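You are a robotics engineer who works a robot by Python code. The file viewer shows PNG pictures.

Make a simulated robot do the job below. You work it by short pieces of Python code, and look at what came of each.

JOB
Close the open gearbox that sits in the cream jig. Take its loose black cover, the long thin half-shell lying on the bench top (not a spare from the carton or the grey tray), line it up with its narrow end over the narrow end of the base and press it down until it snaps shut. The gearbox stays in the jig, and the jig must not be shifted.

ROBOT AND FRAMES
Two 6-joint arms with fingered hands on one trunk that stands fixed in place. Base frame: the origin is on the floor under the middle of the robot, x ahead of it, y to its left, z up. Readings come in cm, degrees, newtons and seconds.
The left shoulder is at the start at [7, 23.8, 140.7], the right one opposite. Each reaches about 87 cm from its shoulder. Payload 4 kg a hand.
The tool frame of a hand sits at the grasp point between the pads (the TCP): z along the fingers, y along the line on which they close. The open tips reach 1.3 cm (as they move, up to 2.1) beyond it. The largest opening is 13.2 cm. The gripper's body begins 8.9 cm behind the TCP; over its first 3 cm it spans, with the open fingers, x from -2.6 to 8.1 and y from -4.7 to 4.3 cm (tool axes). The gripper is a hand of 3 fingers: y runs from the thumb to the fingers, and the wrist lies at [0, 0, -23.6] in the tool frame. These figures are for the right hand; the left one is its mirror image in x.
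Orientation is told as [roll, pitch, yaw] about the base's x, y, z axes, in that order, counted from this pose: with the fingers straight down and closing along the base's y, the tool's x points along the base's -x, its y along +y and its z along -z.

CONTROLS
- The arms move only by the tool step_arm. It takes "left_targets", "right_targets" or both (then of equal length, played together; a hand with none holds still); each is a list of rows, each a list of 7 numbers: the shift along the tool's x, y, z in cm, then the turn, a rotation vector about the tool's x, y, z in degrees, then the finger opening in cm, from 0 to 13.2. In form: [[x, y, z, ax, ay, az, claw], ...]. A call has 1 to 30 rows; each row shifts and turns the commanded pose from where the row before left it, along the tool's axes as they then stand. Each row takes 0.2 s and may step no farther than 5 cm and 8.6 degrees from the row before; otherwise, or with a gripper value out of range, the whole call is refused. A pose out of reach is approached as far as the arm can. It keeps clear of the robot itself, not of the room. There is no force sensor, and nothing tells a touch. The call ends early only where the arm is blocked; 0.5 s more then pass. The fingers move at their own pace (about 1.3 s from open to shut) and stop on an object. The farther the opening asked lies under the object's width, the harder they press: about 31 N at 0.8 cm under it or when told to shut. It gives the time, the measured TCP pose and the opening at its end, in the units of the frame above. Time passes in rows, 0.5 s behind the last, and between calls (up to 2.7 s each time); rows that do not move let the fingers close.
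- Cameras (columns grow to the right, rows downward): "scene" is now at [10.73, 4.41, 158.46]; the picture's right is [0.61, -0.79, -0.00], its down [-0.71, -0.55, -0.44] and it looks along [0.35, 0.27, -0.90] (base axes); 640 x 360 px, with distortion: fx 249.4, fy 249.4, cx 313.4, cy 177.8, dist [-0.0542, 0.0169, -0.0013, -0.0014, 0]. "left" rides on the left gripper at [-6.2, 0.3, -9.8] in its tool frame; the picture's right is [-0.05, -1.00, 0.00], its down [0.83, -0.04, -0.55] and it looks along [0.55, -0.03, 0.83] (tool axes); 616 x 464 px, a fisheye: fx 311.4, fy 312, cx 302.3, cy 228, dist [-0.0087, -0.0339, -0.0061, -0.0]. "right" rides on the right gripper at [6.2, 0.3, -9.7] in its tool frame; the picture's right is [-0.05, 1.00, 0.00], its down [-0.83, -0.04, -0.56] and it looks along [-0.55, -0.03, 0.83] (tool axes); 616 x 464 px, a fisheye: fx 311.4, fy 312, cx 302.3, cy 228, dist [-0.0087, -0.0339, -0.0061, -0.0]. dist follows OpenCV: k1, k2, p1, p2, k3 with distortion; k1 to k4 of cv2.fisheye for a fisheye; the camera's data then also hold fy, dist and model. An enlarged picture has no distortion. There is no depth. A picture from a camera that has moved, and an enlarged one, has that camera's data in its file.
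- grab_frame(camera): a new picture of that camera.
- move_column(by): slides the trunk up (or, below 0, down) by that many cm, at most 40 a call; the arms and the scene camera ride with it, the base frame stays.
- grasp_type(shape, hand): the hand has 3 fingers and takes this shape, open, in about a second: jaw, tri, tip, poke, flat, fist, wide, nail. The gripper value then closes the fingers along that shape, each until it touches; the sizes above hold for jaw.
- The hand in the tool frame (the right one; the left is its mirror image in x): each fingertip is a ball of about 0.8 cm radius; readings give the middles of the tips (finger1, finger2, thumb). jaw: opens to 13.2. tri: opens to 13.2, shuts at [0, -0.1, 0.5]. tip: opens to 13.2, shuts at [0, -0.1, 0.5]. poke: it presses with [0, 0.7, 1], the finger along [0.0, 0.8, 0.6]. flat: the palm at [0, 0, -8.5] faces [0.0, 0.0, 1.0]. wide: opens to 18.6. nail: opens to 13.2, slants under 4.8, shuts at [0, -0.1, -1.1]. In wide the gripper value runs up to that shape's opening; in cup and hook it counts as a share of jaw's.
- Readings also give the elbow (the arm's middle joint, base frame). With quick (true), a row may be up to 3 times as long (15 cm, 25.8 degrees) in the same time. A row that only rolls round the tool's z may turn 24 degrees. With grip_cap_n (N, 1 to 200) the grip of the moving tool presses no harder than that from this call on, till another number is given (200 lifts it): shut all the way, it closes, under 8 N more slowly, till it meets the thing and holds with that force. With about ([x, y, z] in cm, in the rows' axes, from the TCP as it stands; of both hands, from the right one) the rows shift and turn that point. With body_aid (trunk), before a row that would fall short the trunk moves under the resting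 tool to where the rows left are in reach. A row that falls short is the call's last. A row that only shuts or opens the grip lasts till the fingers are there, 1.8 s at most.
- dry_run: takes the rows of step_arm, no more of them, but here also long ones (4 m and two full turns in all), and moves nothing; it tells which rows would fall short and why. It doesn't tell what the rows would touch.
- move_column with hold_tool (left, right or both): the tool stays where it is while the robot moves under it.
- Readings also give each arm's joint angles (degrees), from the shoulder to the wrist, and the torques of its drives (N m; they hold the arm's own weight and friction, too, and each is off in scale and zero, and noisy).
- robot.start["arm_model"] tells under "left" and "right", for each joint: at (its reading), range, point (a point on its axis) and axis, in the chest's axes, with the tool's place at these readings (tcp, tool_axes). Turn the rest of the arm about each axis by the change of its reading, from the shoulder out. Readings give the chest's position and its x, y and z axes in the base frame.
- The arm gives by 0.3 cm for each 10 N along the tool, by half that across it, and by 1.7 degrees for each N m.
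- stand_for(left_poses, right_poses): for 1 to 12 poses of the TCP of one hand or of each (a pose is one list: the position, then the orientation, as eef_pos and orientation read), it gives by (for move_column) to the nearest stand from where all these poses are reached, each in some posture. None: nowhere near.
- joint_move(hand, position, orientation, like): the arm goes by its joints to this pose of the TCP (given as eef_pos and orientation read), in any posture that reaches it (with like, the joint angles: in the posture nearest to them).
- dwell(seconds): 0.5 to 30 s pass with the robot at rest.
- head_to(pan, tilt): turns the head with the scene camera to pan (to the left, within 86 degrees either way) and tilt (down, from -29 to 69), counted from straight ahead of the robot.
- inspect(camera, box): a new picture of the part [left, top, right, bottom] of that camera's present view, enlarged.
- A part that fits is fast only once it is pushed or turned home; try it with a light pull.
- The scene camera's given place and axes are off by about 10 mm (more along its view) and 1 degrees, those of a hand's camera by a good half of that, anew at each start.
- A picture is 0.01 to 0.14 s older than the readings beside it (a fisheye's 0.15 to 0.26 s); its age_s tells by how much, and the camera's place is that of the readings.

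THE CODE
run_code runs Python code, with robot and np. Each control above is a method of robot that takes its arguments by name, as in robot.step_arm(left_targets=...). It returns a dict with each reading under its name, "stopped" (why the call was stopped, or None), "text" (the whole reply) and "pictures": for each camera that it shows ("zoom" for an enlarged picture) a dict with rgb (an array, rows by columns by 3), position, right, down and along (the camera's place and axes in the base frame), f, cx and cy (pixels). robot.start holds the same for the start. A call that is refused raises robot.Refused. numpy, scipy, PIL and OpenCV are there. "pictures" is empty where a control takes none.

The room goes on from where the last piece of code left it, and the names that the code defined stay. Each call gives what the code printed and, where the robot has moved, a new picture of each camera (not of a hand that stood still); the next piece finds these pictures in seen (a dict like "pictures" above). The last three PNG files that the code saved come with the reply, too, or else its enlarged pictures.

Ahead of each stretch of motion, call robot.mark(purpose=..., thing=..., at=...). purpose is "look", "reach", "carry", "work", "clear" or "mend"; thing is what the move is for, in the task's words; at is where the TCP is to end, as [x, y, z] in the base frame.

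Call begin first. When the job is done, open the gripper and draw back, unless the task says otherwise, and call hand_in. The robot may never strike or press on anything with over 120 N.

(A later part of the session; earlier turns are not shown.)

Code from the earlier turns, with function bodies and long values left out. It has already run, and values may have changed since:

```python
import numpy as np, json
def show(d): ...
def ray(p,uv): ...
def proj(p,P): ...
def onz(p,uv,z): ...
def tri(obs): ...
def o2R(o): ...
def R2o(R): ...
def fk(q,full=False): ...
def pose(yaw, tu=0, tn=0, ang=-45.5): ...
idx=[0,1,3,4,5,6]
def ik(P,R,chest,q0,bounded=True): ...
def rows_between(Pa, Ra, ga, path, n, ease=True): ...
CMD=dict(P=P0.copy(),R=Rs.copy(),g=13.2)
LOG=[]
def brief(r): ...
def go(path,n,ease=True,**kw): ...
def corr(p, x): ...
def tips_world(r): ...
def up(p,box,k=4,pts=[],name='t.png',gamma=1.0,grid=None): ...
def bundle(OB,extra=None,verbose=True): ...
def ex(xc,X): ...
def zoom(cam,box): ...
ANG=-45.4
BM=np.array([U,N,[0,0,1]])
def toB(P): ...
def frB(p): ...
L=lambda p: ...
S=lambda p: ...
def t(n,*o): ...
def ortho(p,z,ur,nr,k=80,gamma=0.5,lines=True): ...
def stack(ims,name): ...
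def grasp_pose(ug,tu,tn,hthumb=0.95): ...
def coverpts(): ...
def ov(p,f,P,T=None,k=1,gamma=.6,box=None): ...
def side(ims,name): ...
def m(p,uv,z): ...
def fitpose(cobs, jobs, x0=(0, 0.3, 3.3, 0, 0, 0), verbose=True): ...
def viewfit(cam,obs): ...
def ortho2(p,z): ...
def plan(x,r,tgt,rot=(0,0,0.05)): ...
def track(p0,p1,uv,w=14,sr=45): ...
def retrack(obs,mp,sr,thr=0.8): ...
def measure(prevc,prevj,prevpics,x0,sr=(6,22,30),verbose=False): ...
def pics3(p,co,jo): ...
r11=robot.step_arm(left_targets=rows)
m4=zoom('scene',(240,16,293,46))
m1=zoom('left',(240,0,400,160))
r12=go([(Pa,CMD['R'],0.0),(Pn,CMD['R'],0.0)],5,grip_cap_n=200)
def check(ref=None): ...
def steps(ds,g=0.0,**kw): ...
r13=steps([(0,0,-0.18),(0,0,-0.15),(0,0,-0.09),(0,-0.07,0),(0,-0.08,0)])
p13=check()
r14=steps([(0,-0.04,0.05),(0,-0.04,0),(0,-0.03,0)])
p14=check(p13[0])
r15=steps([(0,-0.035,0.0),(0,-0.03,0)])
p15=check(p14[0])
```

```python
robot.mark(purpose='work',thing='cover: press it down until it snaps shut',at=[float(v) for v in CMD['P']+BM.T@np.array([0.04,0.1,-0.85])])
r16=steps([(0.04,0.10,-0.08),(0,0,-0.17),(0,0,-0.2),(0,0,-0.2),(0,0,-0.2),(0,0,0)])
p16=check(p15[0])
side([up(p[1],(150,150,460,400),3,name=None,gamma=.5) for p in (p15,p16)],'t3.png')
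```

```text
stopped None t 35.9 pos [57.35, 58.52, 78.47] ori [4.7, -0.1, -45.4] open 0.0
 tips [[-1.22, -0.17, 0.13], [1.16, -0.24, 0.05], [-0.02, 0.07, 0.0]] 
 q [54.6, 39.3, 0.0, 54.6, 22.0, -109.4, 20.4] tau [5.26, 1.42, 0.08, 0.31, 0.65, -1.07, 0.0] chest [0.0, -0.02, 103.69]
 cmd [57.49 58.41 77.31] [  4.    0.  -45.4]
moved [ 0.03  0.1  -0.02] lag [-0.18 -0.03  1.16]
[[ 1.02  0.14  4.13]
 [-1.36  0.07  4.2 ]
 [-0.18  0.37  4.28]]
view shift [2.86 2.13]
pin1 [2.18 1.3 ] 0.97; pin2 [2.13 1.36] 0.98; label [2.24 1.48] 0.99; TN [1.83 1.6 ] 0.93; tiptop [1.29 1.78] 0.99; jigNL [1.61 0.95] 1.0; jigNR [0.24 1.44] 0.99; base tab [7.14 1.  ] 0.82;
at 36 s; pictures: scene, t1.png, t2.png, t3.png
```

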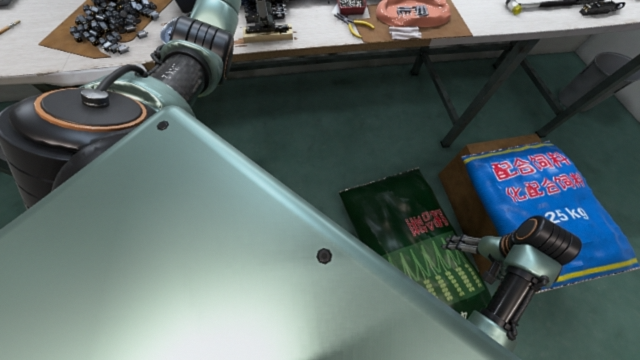

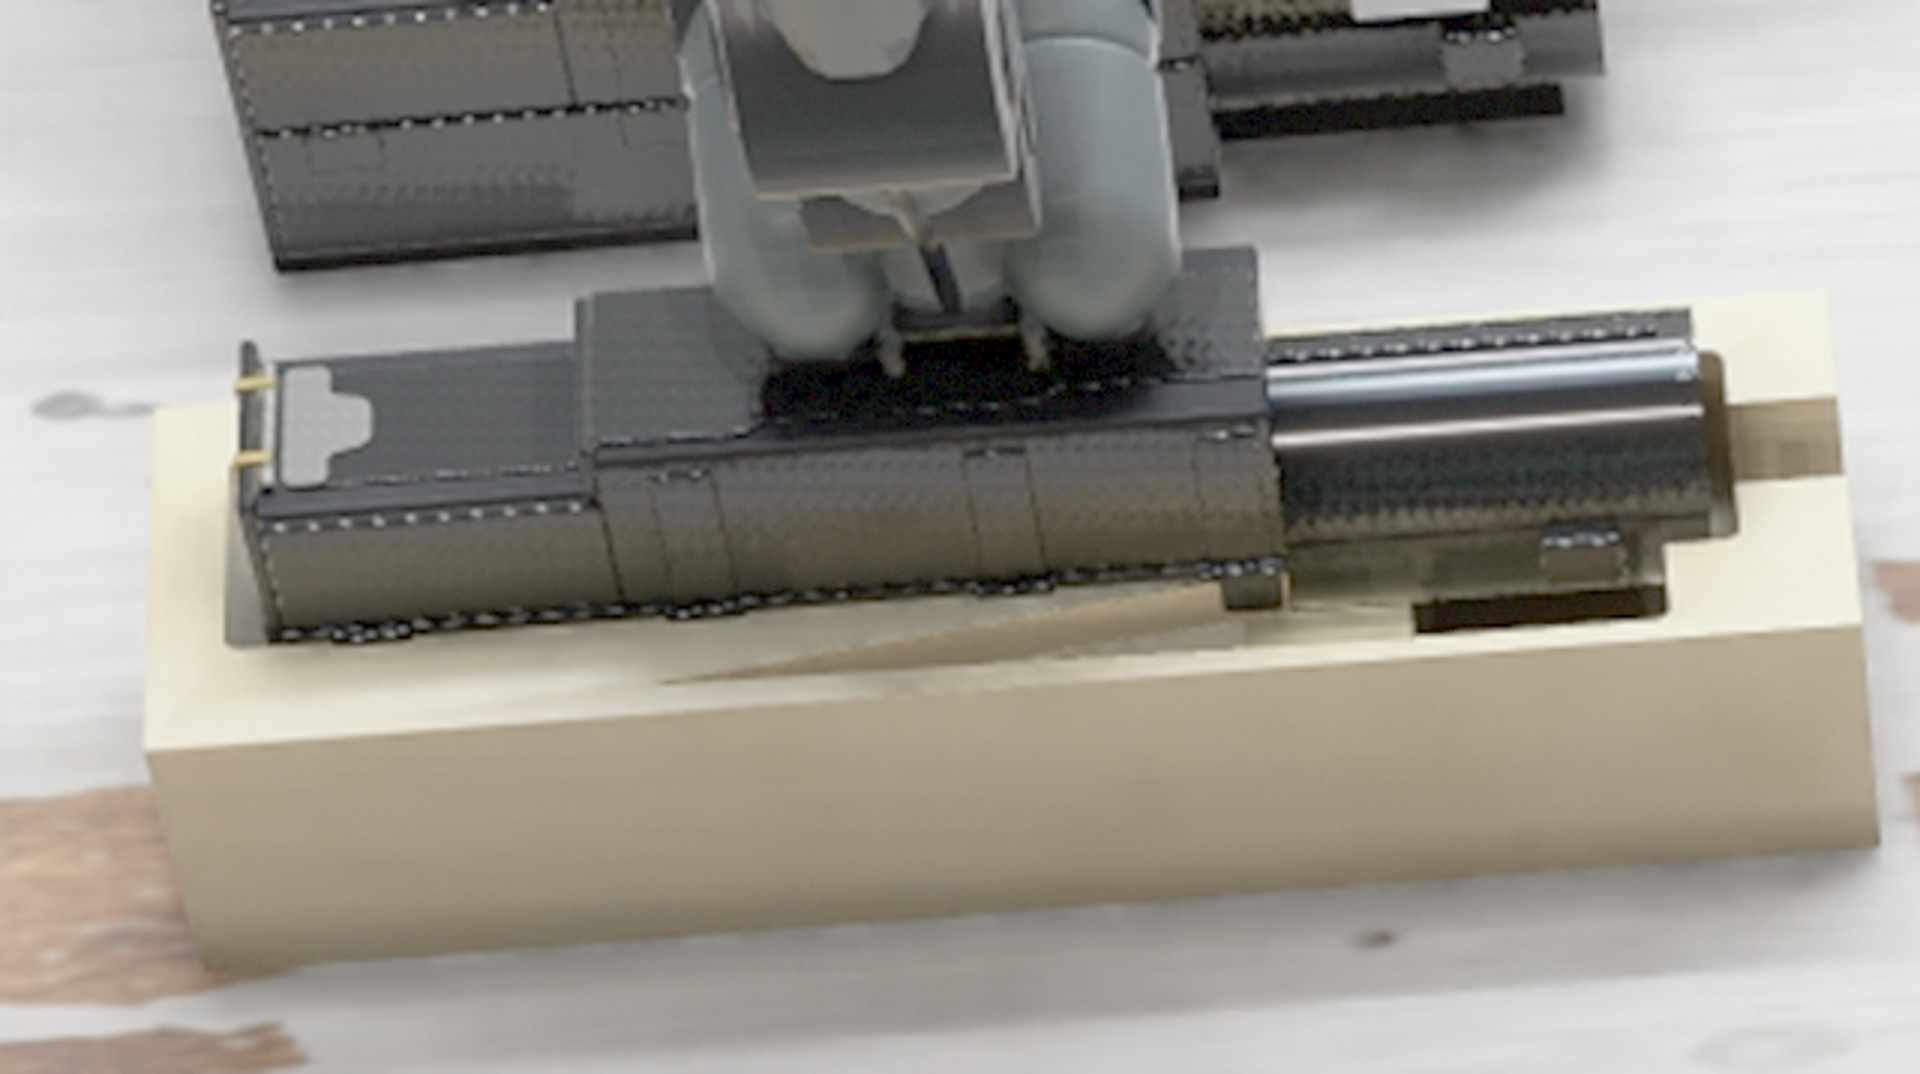

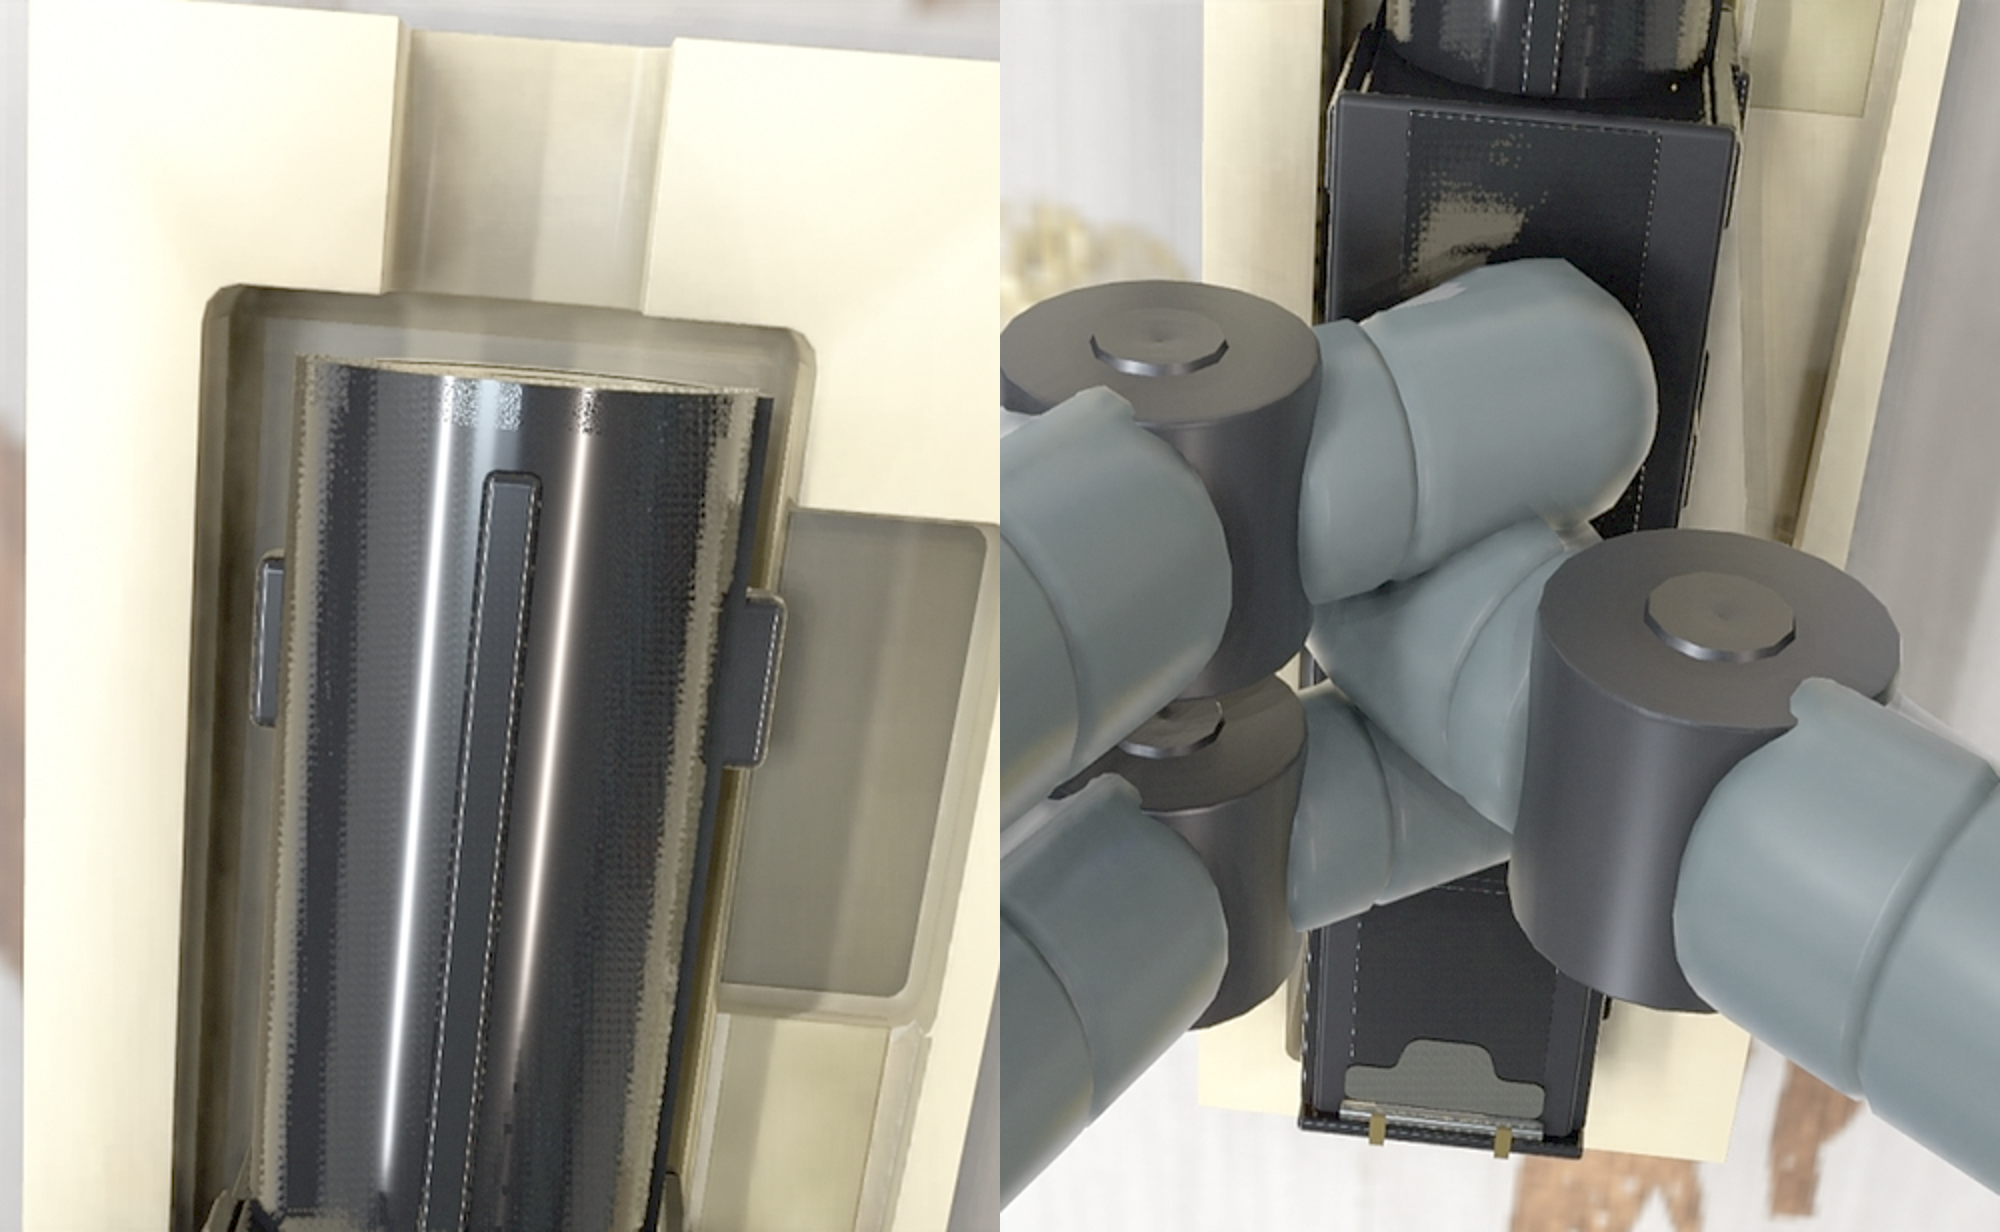

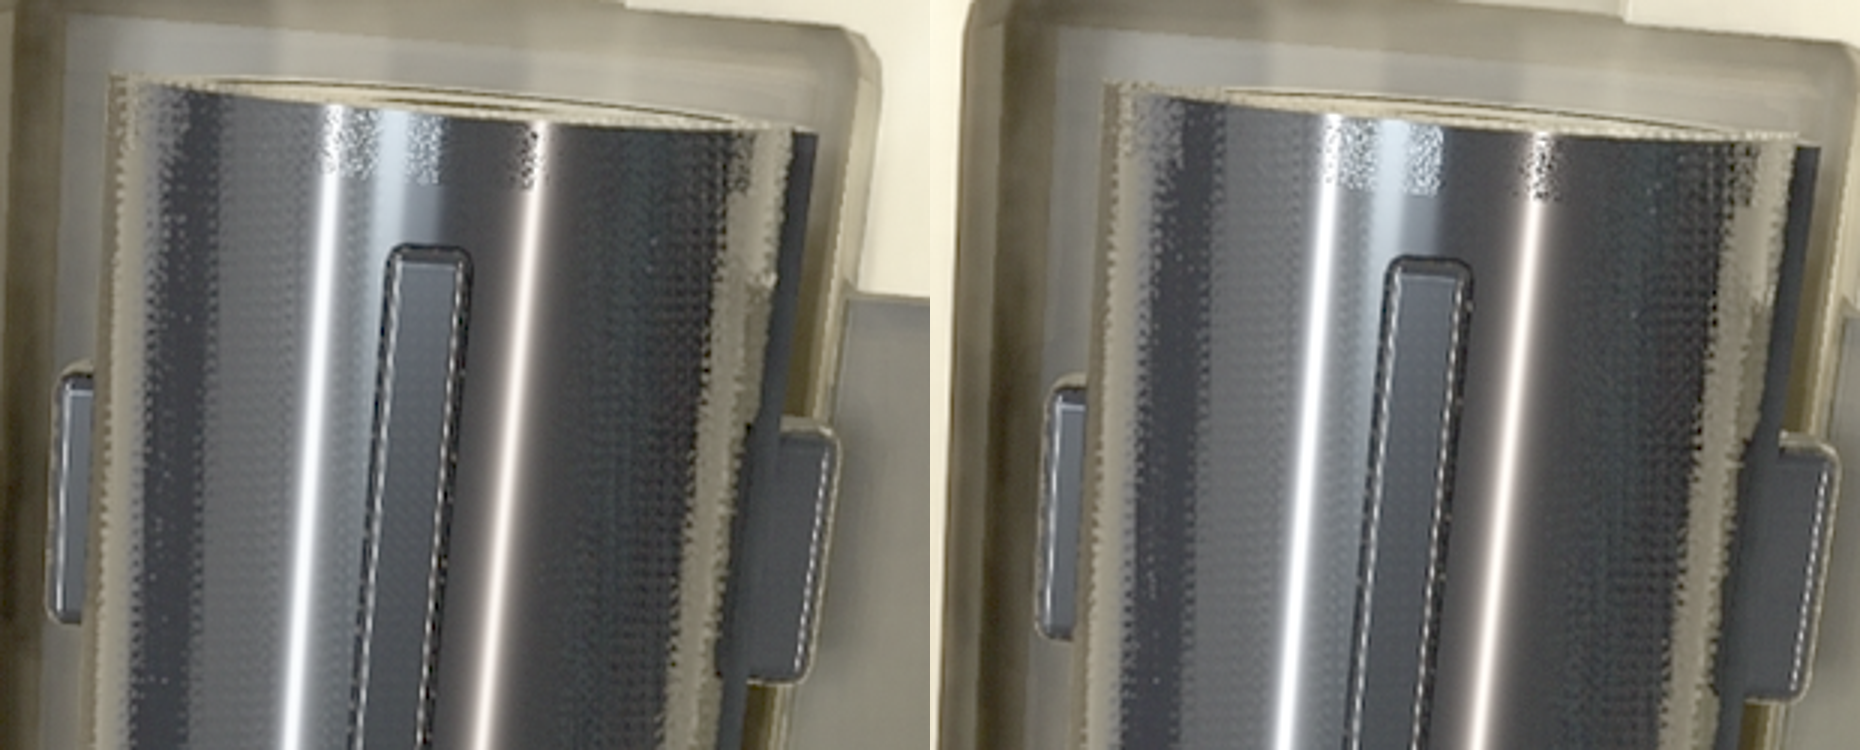

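```python
def jac(q):
    J=[]
    for i in idx:
        a=np.array(q,float); b=a.copy(); a[i]-=.05; b[i]+=.05
        J.append((fk(b)[0]-fk(a)[0])/100/np.radians(.1))
    return np.array(J)
tau0=(np.array(r11['left_joint torques'])+np.array(r12['left_joint torques']))/2
def force(r):
    dt=(np.array(r['left_joint torques'])-tau0)[idx]; w=1/np.array([0.8,0.8,0.4,0.12,0.12,0.1])
    F=np.linalg.lstsq(jac(r['left_joint angles'])*w[:,None],dt*w,rcond=None)[0]
    return np.round(BM@F,1)
for r in (r13,r14,r15,r16): print(force(r), r['chest axes'][2])
```

```text
[-0.1 -1.5 -6.4] [0.0019, 0.0004, 1.0]
[ 0.2 -1.  -4.6] [0.0021, 0.0006, 1.0]
[-0.6 -2.1 -5.1] [0.0021, 0.0004, 1.0]
[  1.7  -3.7 -17.3] [0.0007, -0.0003, 1.0]
at 36 s; pictures: none, as the robot has not moved
```

```python
robot.mark(purpose='work',thing='cover: press it down until it snaps shut',at=[float(v) for v in CMD['P']+BM.T@np.array([-0.12,0.28,-1.05])])
r17=steps([(-0.04,0.10,-0.2),(-0.02,0.05,-0.22),(-0.02,0.05,-0.22),(-0.02,0.04,-0.21),(-0.02,0.04,-0.2),(0,0,0)])
print('force',force(r17))
p17=check(p16[0])
side([up(p[1],(150,150,500,400),3,name=None,gamma=.5) for p in (p16,p17)],'t3.png')
```

```text
stopped None t 37.4 pos [57.45, 58.55, 78.32] ori [4.9, -0.2, -45.3] open 0.0
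 tips [[-1.24, -0.39, -0.01], [1.19, -0.41, -0.04], [0.03, 0.23, -0.16]] 
 q [55.1, 39.2, 0.0, 53.0, 21.6, -108.3, 19.7] tau [-0.88, -0.18, 0.28, -3.0, 0.09, -0.44, -0.07] chest [-0.25, -0.29, 103.77]
 cmd [57.61 58.7  76.26] [  4.    0.  -45.4]
moved [ 0.05  0.09 -0.15] lag [-0.01 -0.21  2.06]
[[ 1.09  0.01  4.1 ]
 [-1.34 -0.02  4.12]
 [-0.18  0.61  4.3 ]]
force [  0.6   0.7 -29.9]
view shift [0.42 4.95]
pin1 [0.34 2.64] 0.98; pin2 [0.12 2.03] 0.98; label [-0.28  2.41] 0.98; TN [-1.51  2.04] 0.87; tiptop [-1.98  2.33] 0.99; jigNL [ 1.1  -0.34] 0.99; jigNR [-1.58 -0.1 ] 1.0; base tab [0.1  0.65] 0.7;
at 37 s; pictures: scene, t1.png, t2.png
```

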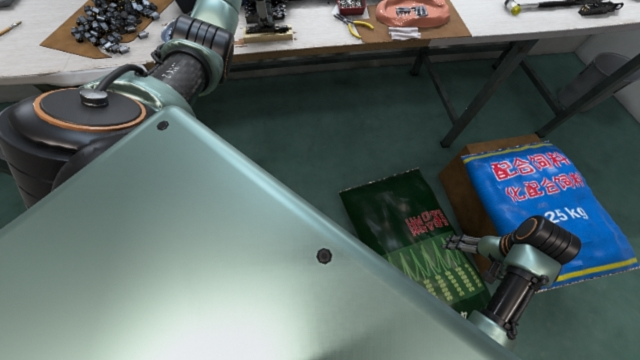

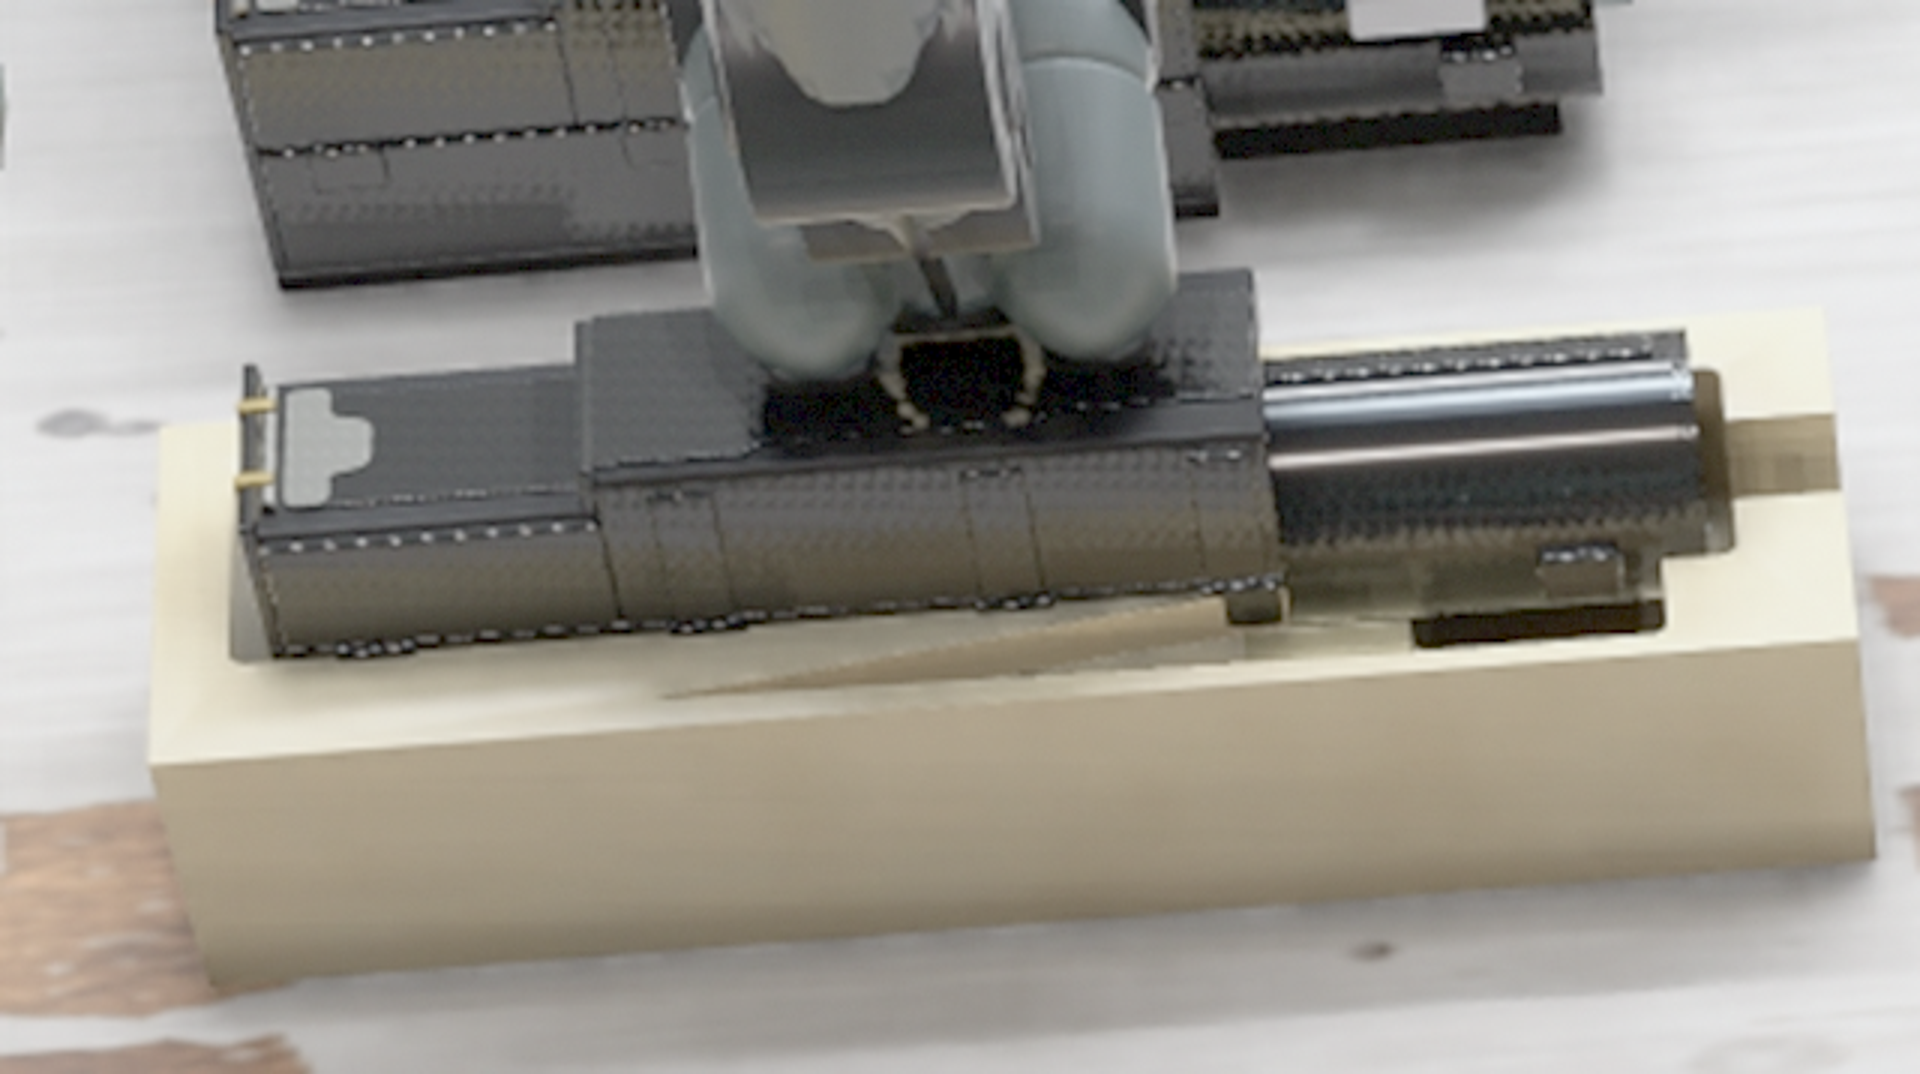

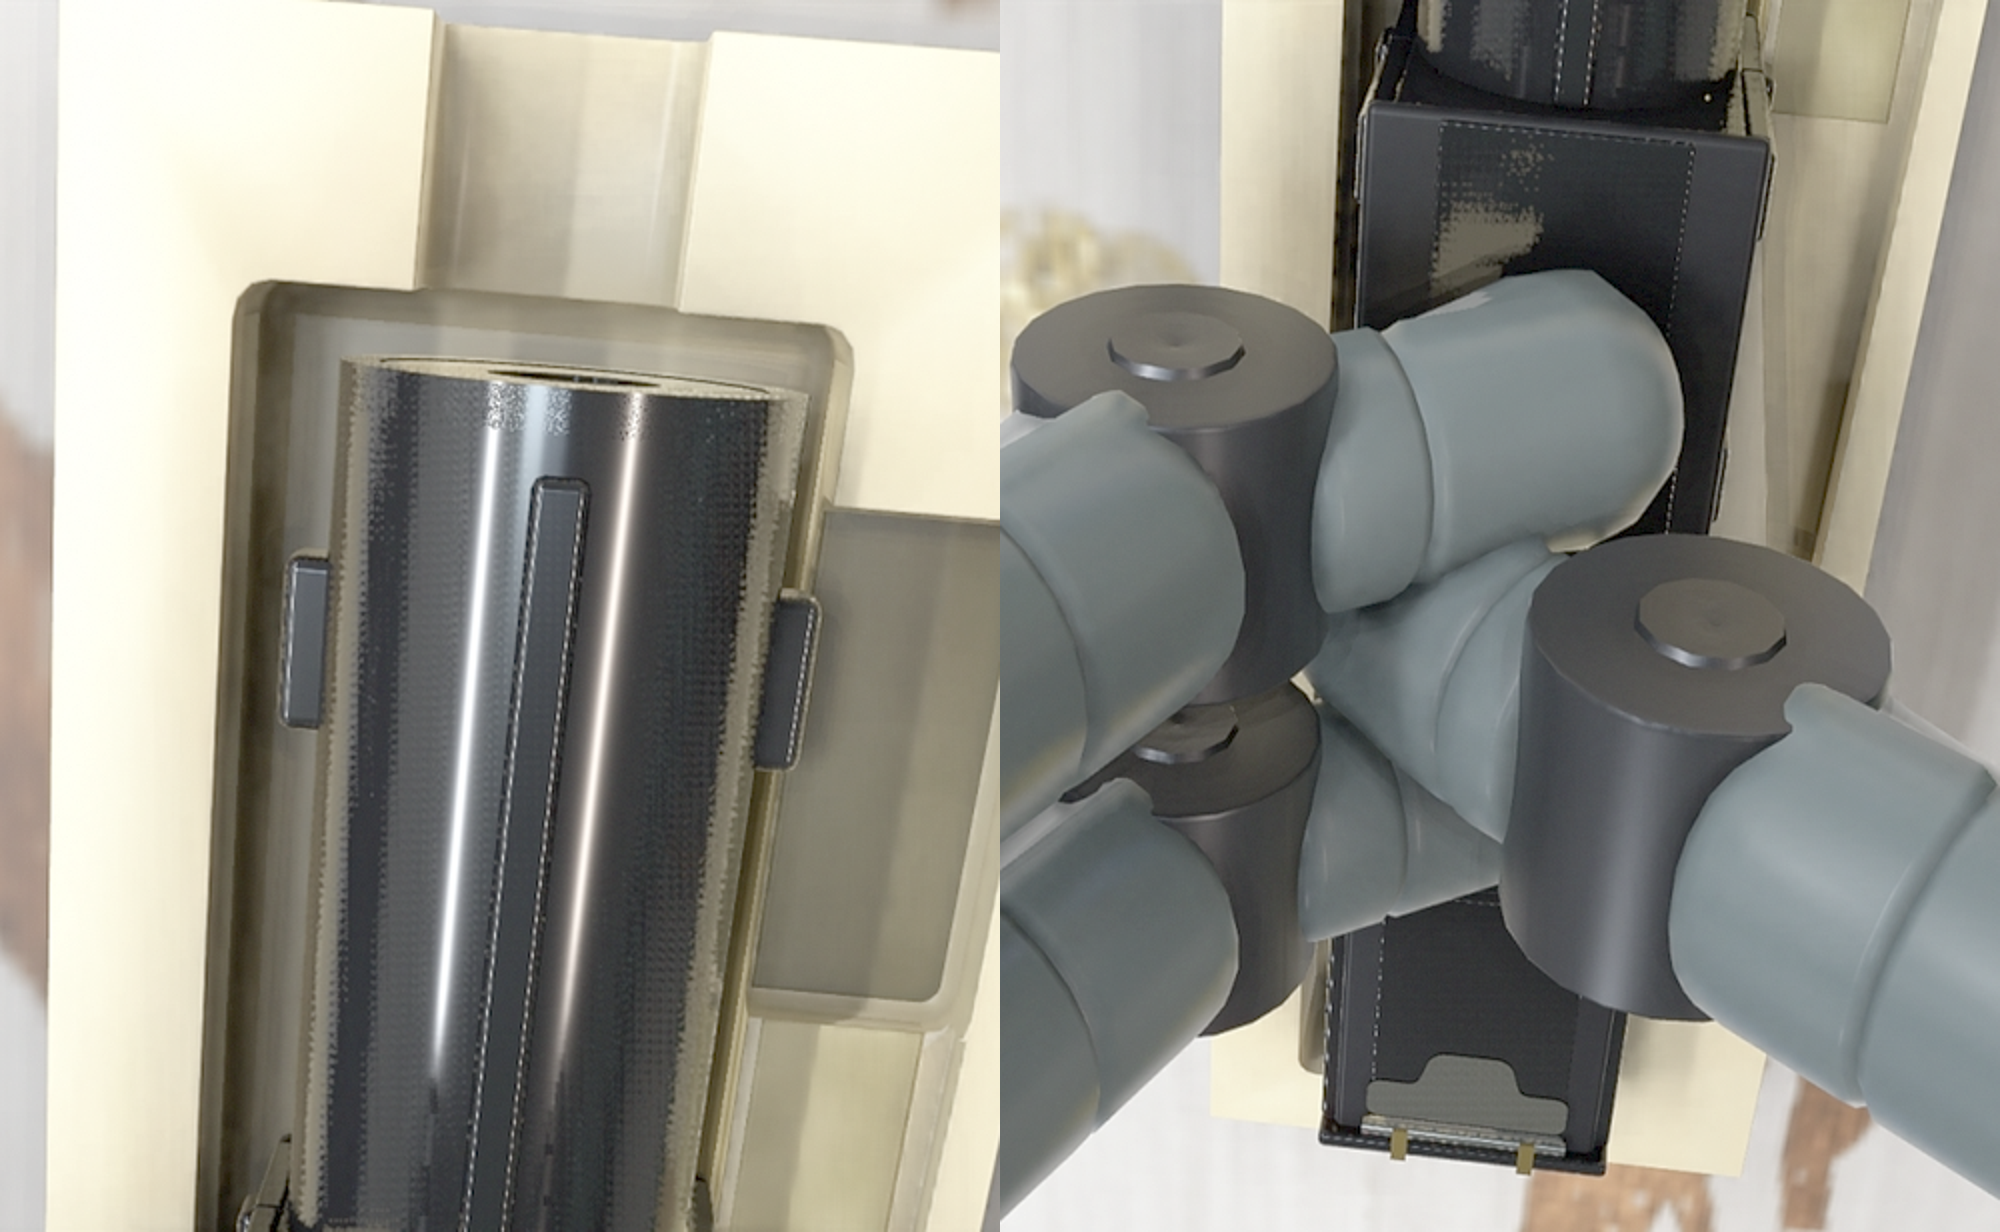

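```python
robot.mark(purpose='clear',thing='closed gearbox',at=[float(v) for v in CMD['P']+BM.T@np.array([0.1,-0.05,3.4])])
r18=steps([(0.02,-0.01,0.35),(0.03,-0.02,0.5),(0.03,-0.02,0.55),(0.02,0,0.6),(0,0,0.75),(0,0,0.65)])
print('force',force(r18))
p18=check(m4)
side([up(p[1],(150,130,500,400),3,name=None,gamma=.5) for p in (p15,p18)],'t3.png')
```

```text
stopped None t 39.1 pos [57.54, 58.64, 79.63] ori [4.1, -0.1, -45.4] open 0.0
 tips [[-1.21, -0.44, 0.06], [1.17, -0.24, 0.11], [-0.01, 0.19, 0.01]] 
 q [57.1, 39.2, 0.0, 53.3, 20.8, -111.1, 19.4] tau [14.44, 4.85, 0.11, 5.01, -0.18, -0.02, -0.09] chest [0.21, 0.18, 103.59]
 cmd [57.64 58.59 79.66] [  4.    0.  -45.4]
moved [-0.    0.13  1.31] lag [-0.11 -0.04 -0.03]
[[ 1.06  0.09  5.34]
 [-1.32  0.29  5.3 ]
 [-0.14  0.71  5.43]]
force [ 0.2  0.3 -1.5]
view shift [-0.29 -0.43]
pin1 [ 2.5  10.43] 0.96; pin2 [ 2.35 10.43] 0.97; label [ 2.39 10.43] 0.99; TN [ 4.3  10.43] 0.88; tiptop [3.42 9.74] 0.74; jigNL [0.02 3.83] 0.98; jigNR [1.   4.14] 0.97; base tab [-8.89 -0.53] 0.63;
at 39 s; pictures: scene, left, t1.png, t2.png
```

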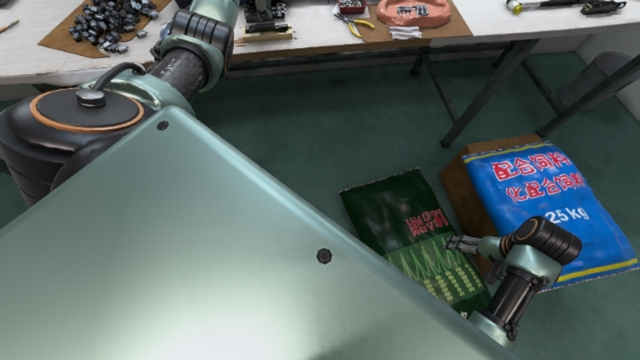

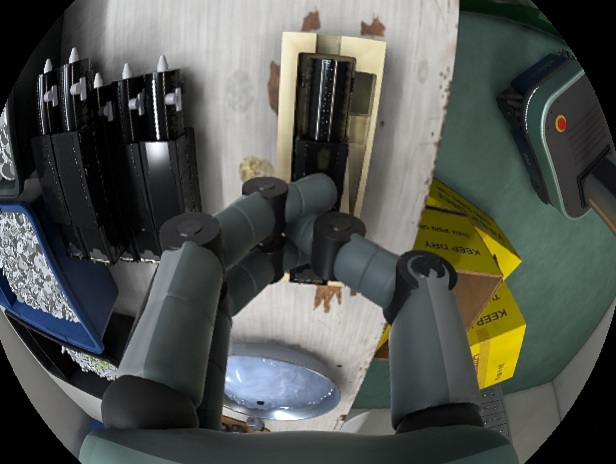

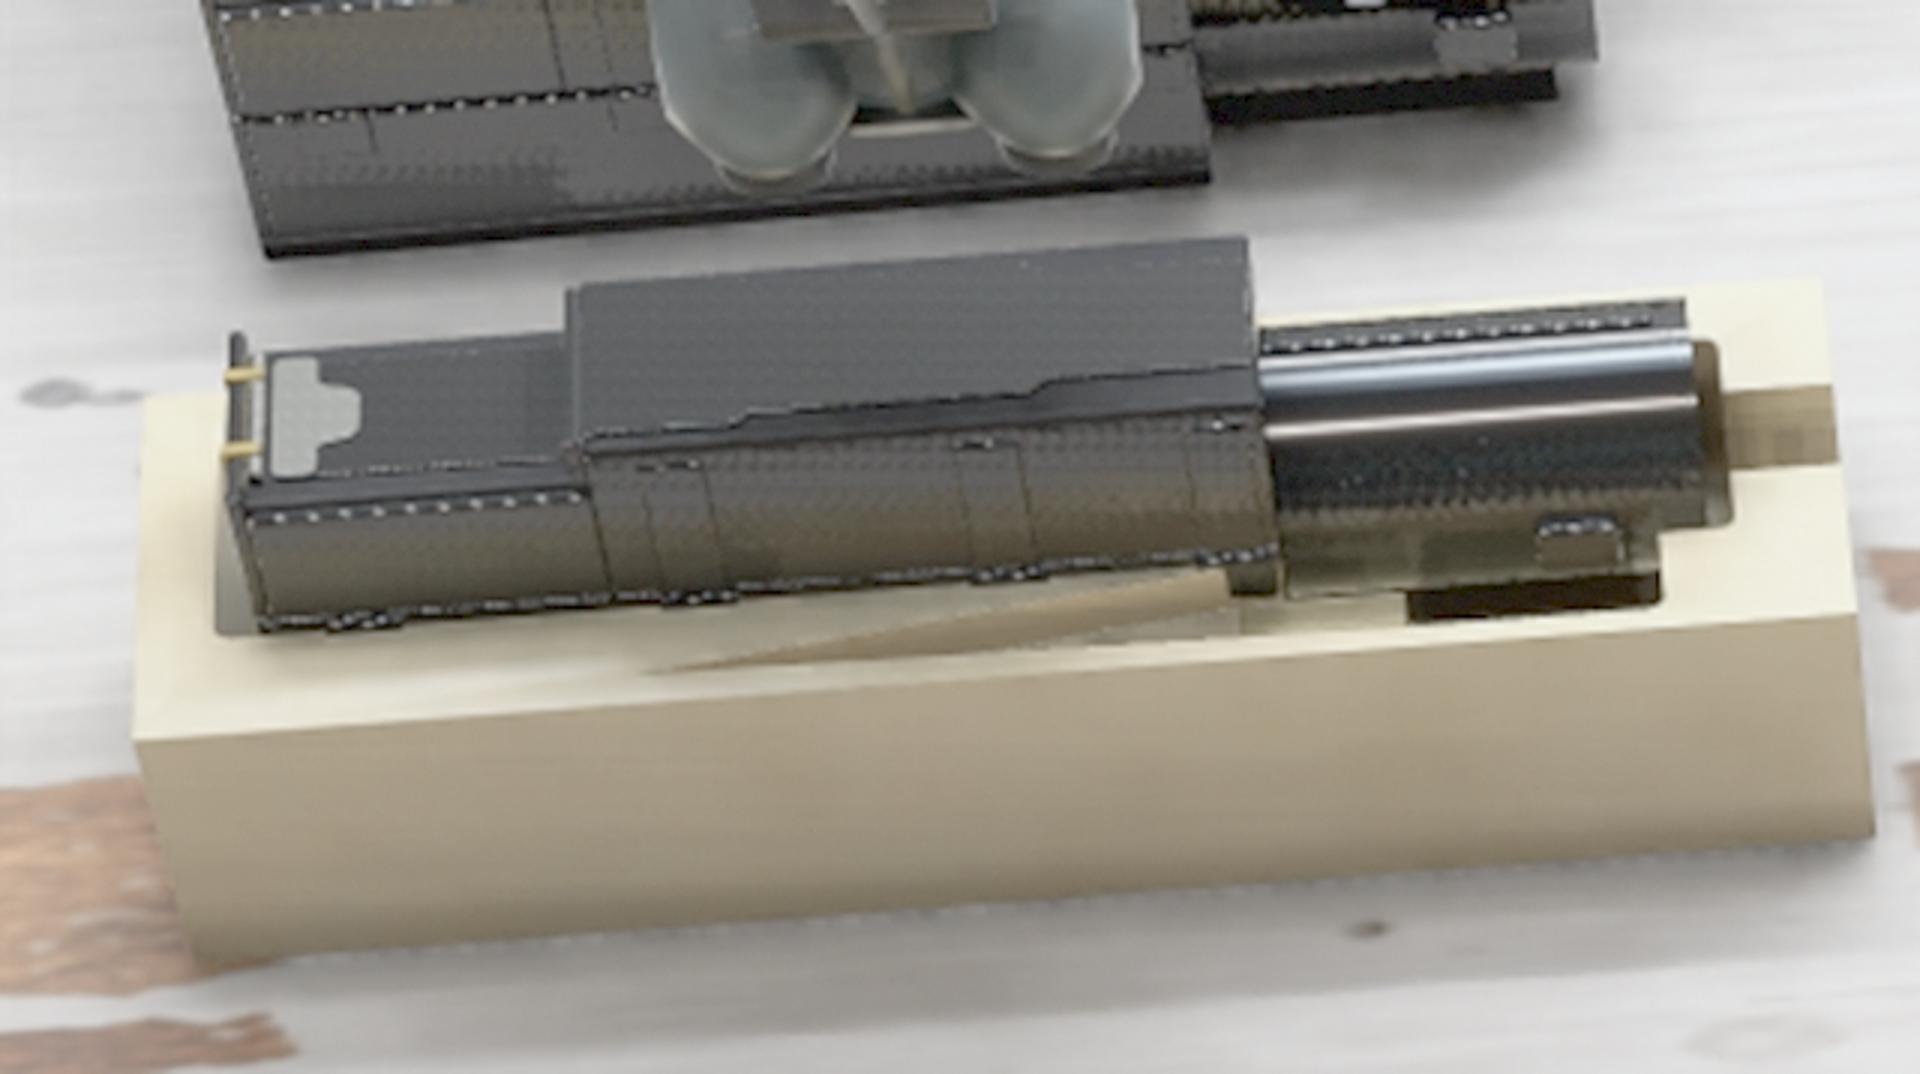

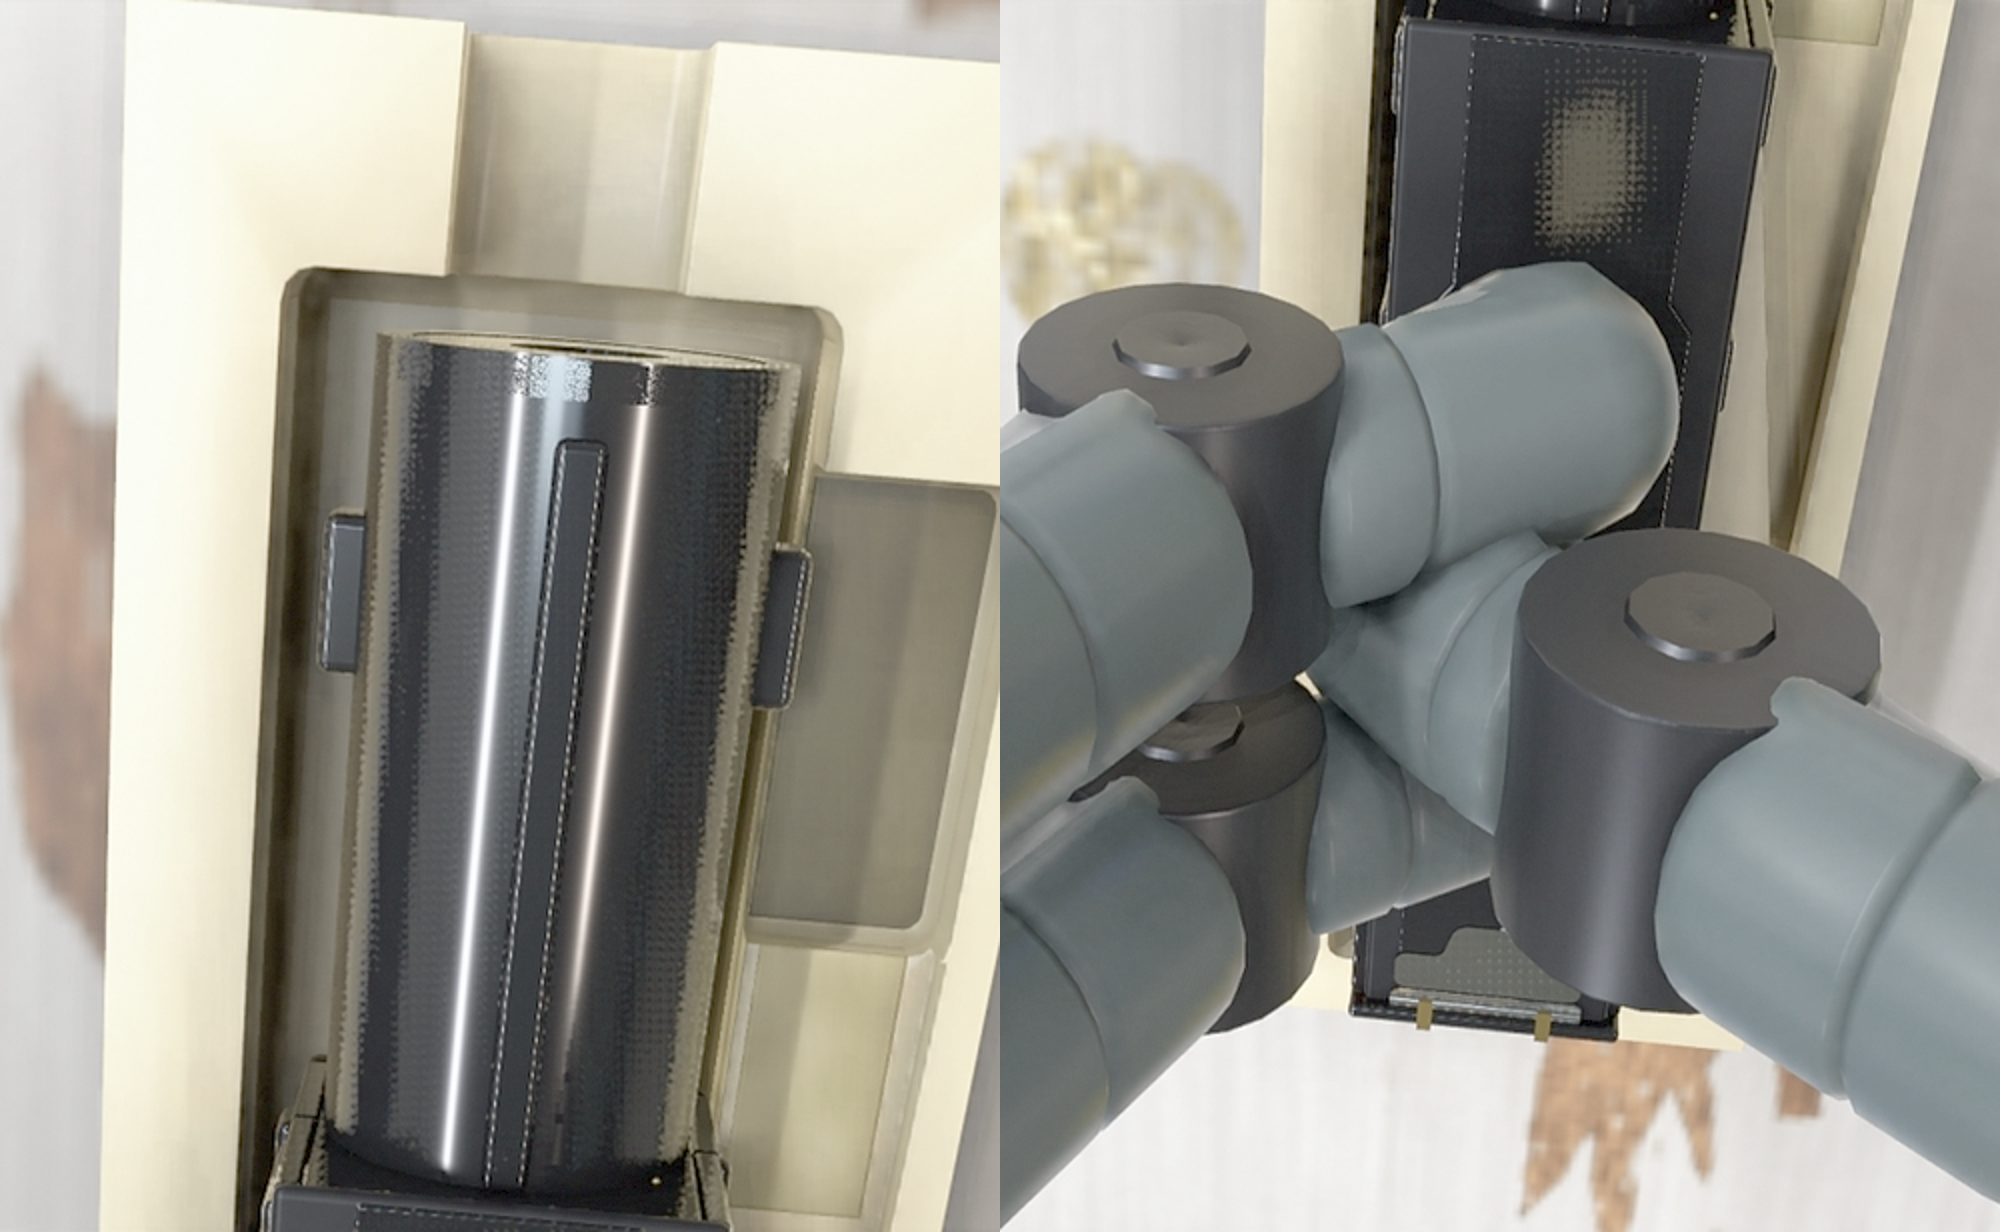

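```python
def jigshift(a):
    out=[]
    marks=[(456.3,310),(20,131),(622,195),(60,325),(585,343)]
    st=[np.array(track(m4,a,uv,12,8)[0])-uv for uv in marks[:2]+marks[4:]]; st=np.mean(st,axis=0)
    for uv in [(45.3,243.7),(617.7,200.7),(606.7,89.3),(48.7,129.7)]:
        q,sc=track(m4,a,uv,9,10); d=toB(onz(S(m4),np.array(q)-st,76.19))-toB(onz(S(m4),uv,76.19)); out.append(d[:2]); print(np.round(d[:2],3),round(sc,2),end='; ')
    print('mean',np.round(np.mean(out,axis=0),3))
jigshift(p18[0])
q1=zoom('left',(240,0,400,160))
def rel(p,x,pts,z): return toB(onz(corr(p,x),pts,74.2+z))
side([up(m1,(100,50,560,560),2,name=None,gamma=.8,grid=20),up(q1,(100,50,560,560),2,name=None,gamma=.8,grid=20)],'t1.png')
```

```text
[ 0.01 -0.15] 0.99; [ 0.017 -0.165] 0.98; [ 0.016 -0.003] 0.9; [ 0.02  -0.006] 0.96; mean [ 0.016 -0.081]
at 41 s; pictures: t1.png
```

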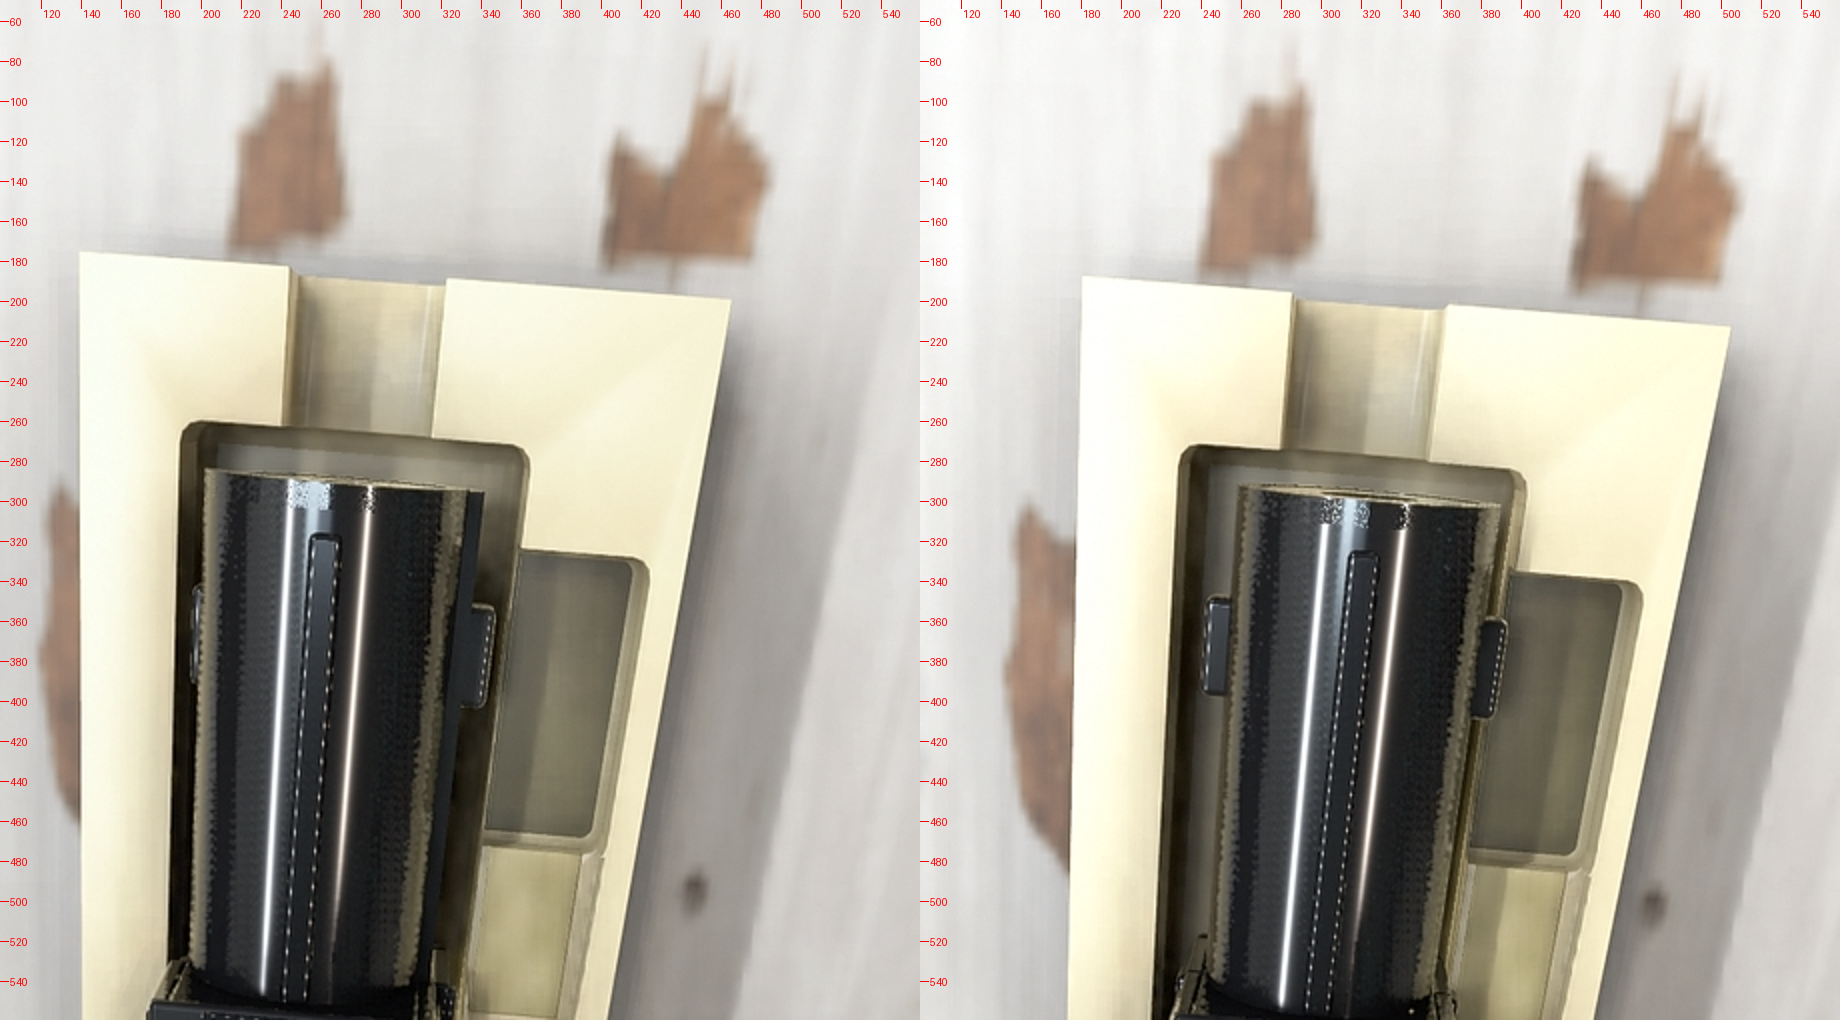

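```python
Pf=frB([0.5,-7.0,15.0]); Rf=pose(ANG,22,0,ANG)
path=[(frB([0.0,-0.8,8.5]),pose(ANG,9,0,ANG),3.0),(Pf,Rf,13.2)]
rows=rows_between(CMD['P'],CMD['R'],0.0,path,9)
print(robot.dry_run(left_targets=rows)['text'])
print(np.round(ik(Pf,Rf,np.array(r18['chest position']),r18['left_joint angles'],False)[0]),np.round(ik(path[0][0],path[0][1],np.array(r18['chest position']),r18['left_joint angles'],False)[0]))
robot.mark(purpose='clear',thing='closed gearbox',at=[float(v) for v in Pf])
r19=go(path,9)
fin=zoom('scene',(236,10,300,46)); jigshift(zoom('scene',(240,16,293,46)))
up(fin,(0,0,640,358),2,name='t1.png',gamma=.55)
```

```text
left hand would fall short: row 4, 5, 6, 7, 8 (row 4: joint 5 at its end (1 is at the shoulder); short by 1.5 cm and 2.0 degrees; another posture of the arm reaches the last pose; with body_aid the robot looks for a place from which the rows are in reach)
left fingertips at the last pose, as now bent (base frame): [[53.1, 51.8, 89.1], [51.5, 53.6, 89.1], [52.7, 53.0, 89.4]]
[  41.   49.    0.   98.   34. -121.   41.] [  52.   41.    0.   66.   24. -114.   24.]
stopped None t 44.9 pos [56.35, 57.59, 83.35] ori [10.0, -0.3, -45.4] open 5.11
 tips [[-1.17, 3.24, 0.52], [1.21, 3.21, 0.5], [-0.01, -3.54, 0.37]] 
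 q [50.5, 42.5, 0.0, 70.1, 26.4, -115.2, 25.9] tau [14.14, 6.38, 0.21, 4.33, -0.24, 0.05, -0.07] chest [0.19, 0.17, 103.59]
 cmd [52.64 52.9  89.2 ] [ 22.    0.  -45.4]
[ 0.009 -0.153] 0.99; [ 0.016 -0.17 ] 0.98; [ 0.013 -0.028] 0.91; [ 0.028 -0.007] 0.97; mean [ 0.017 -0.089]
at 45 s; pictures: scene, left, t1.png
```

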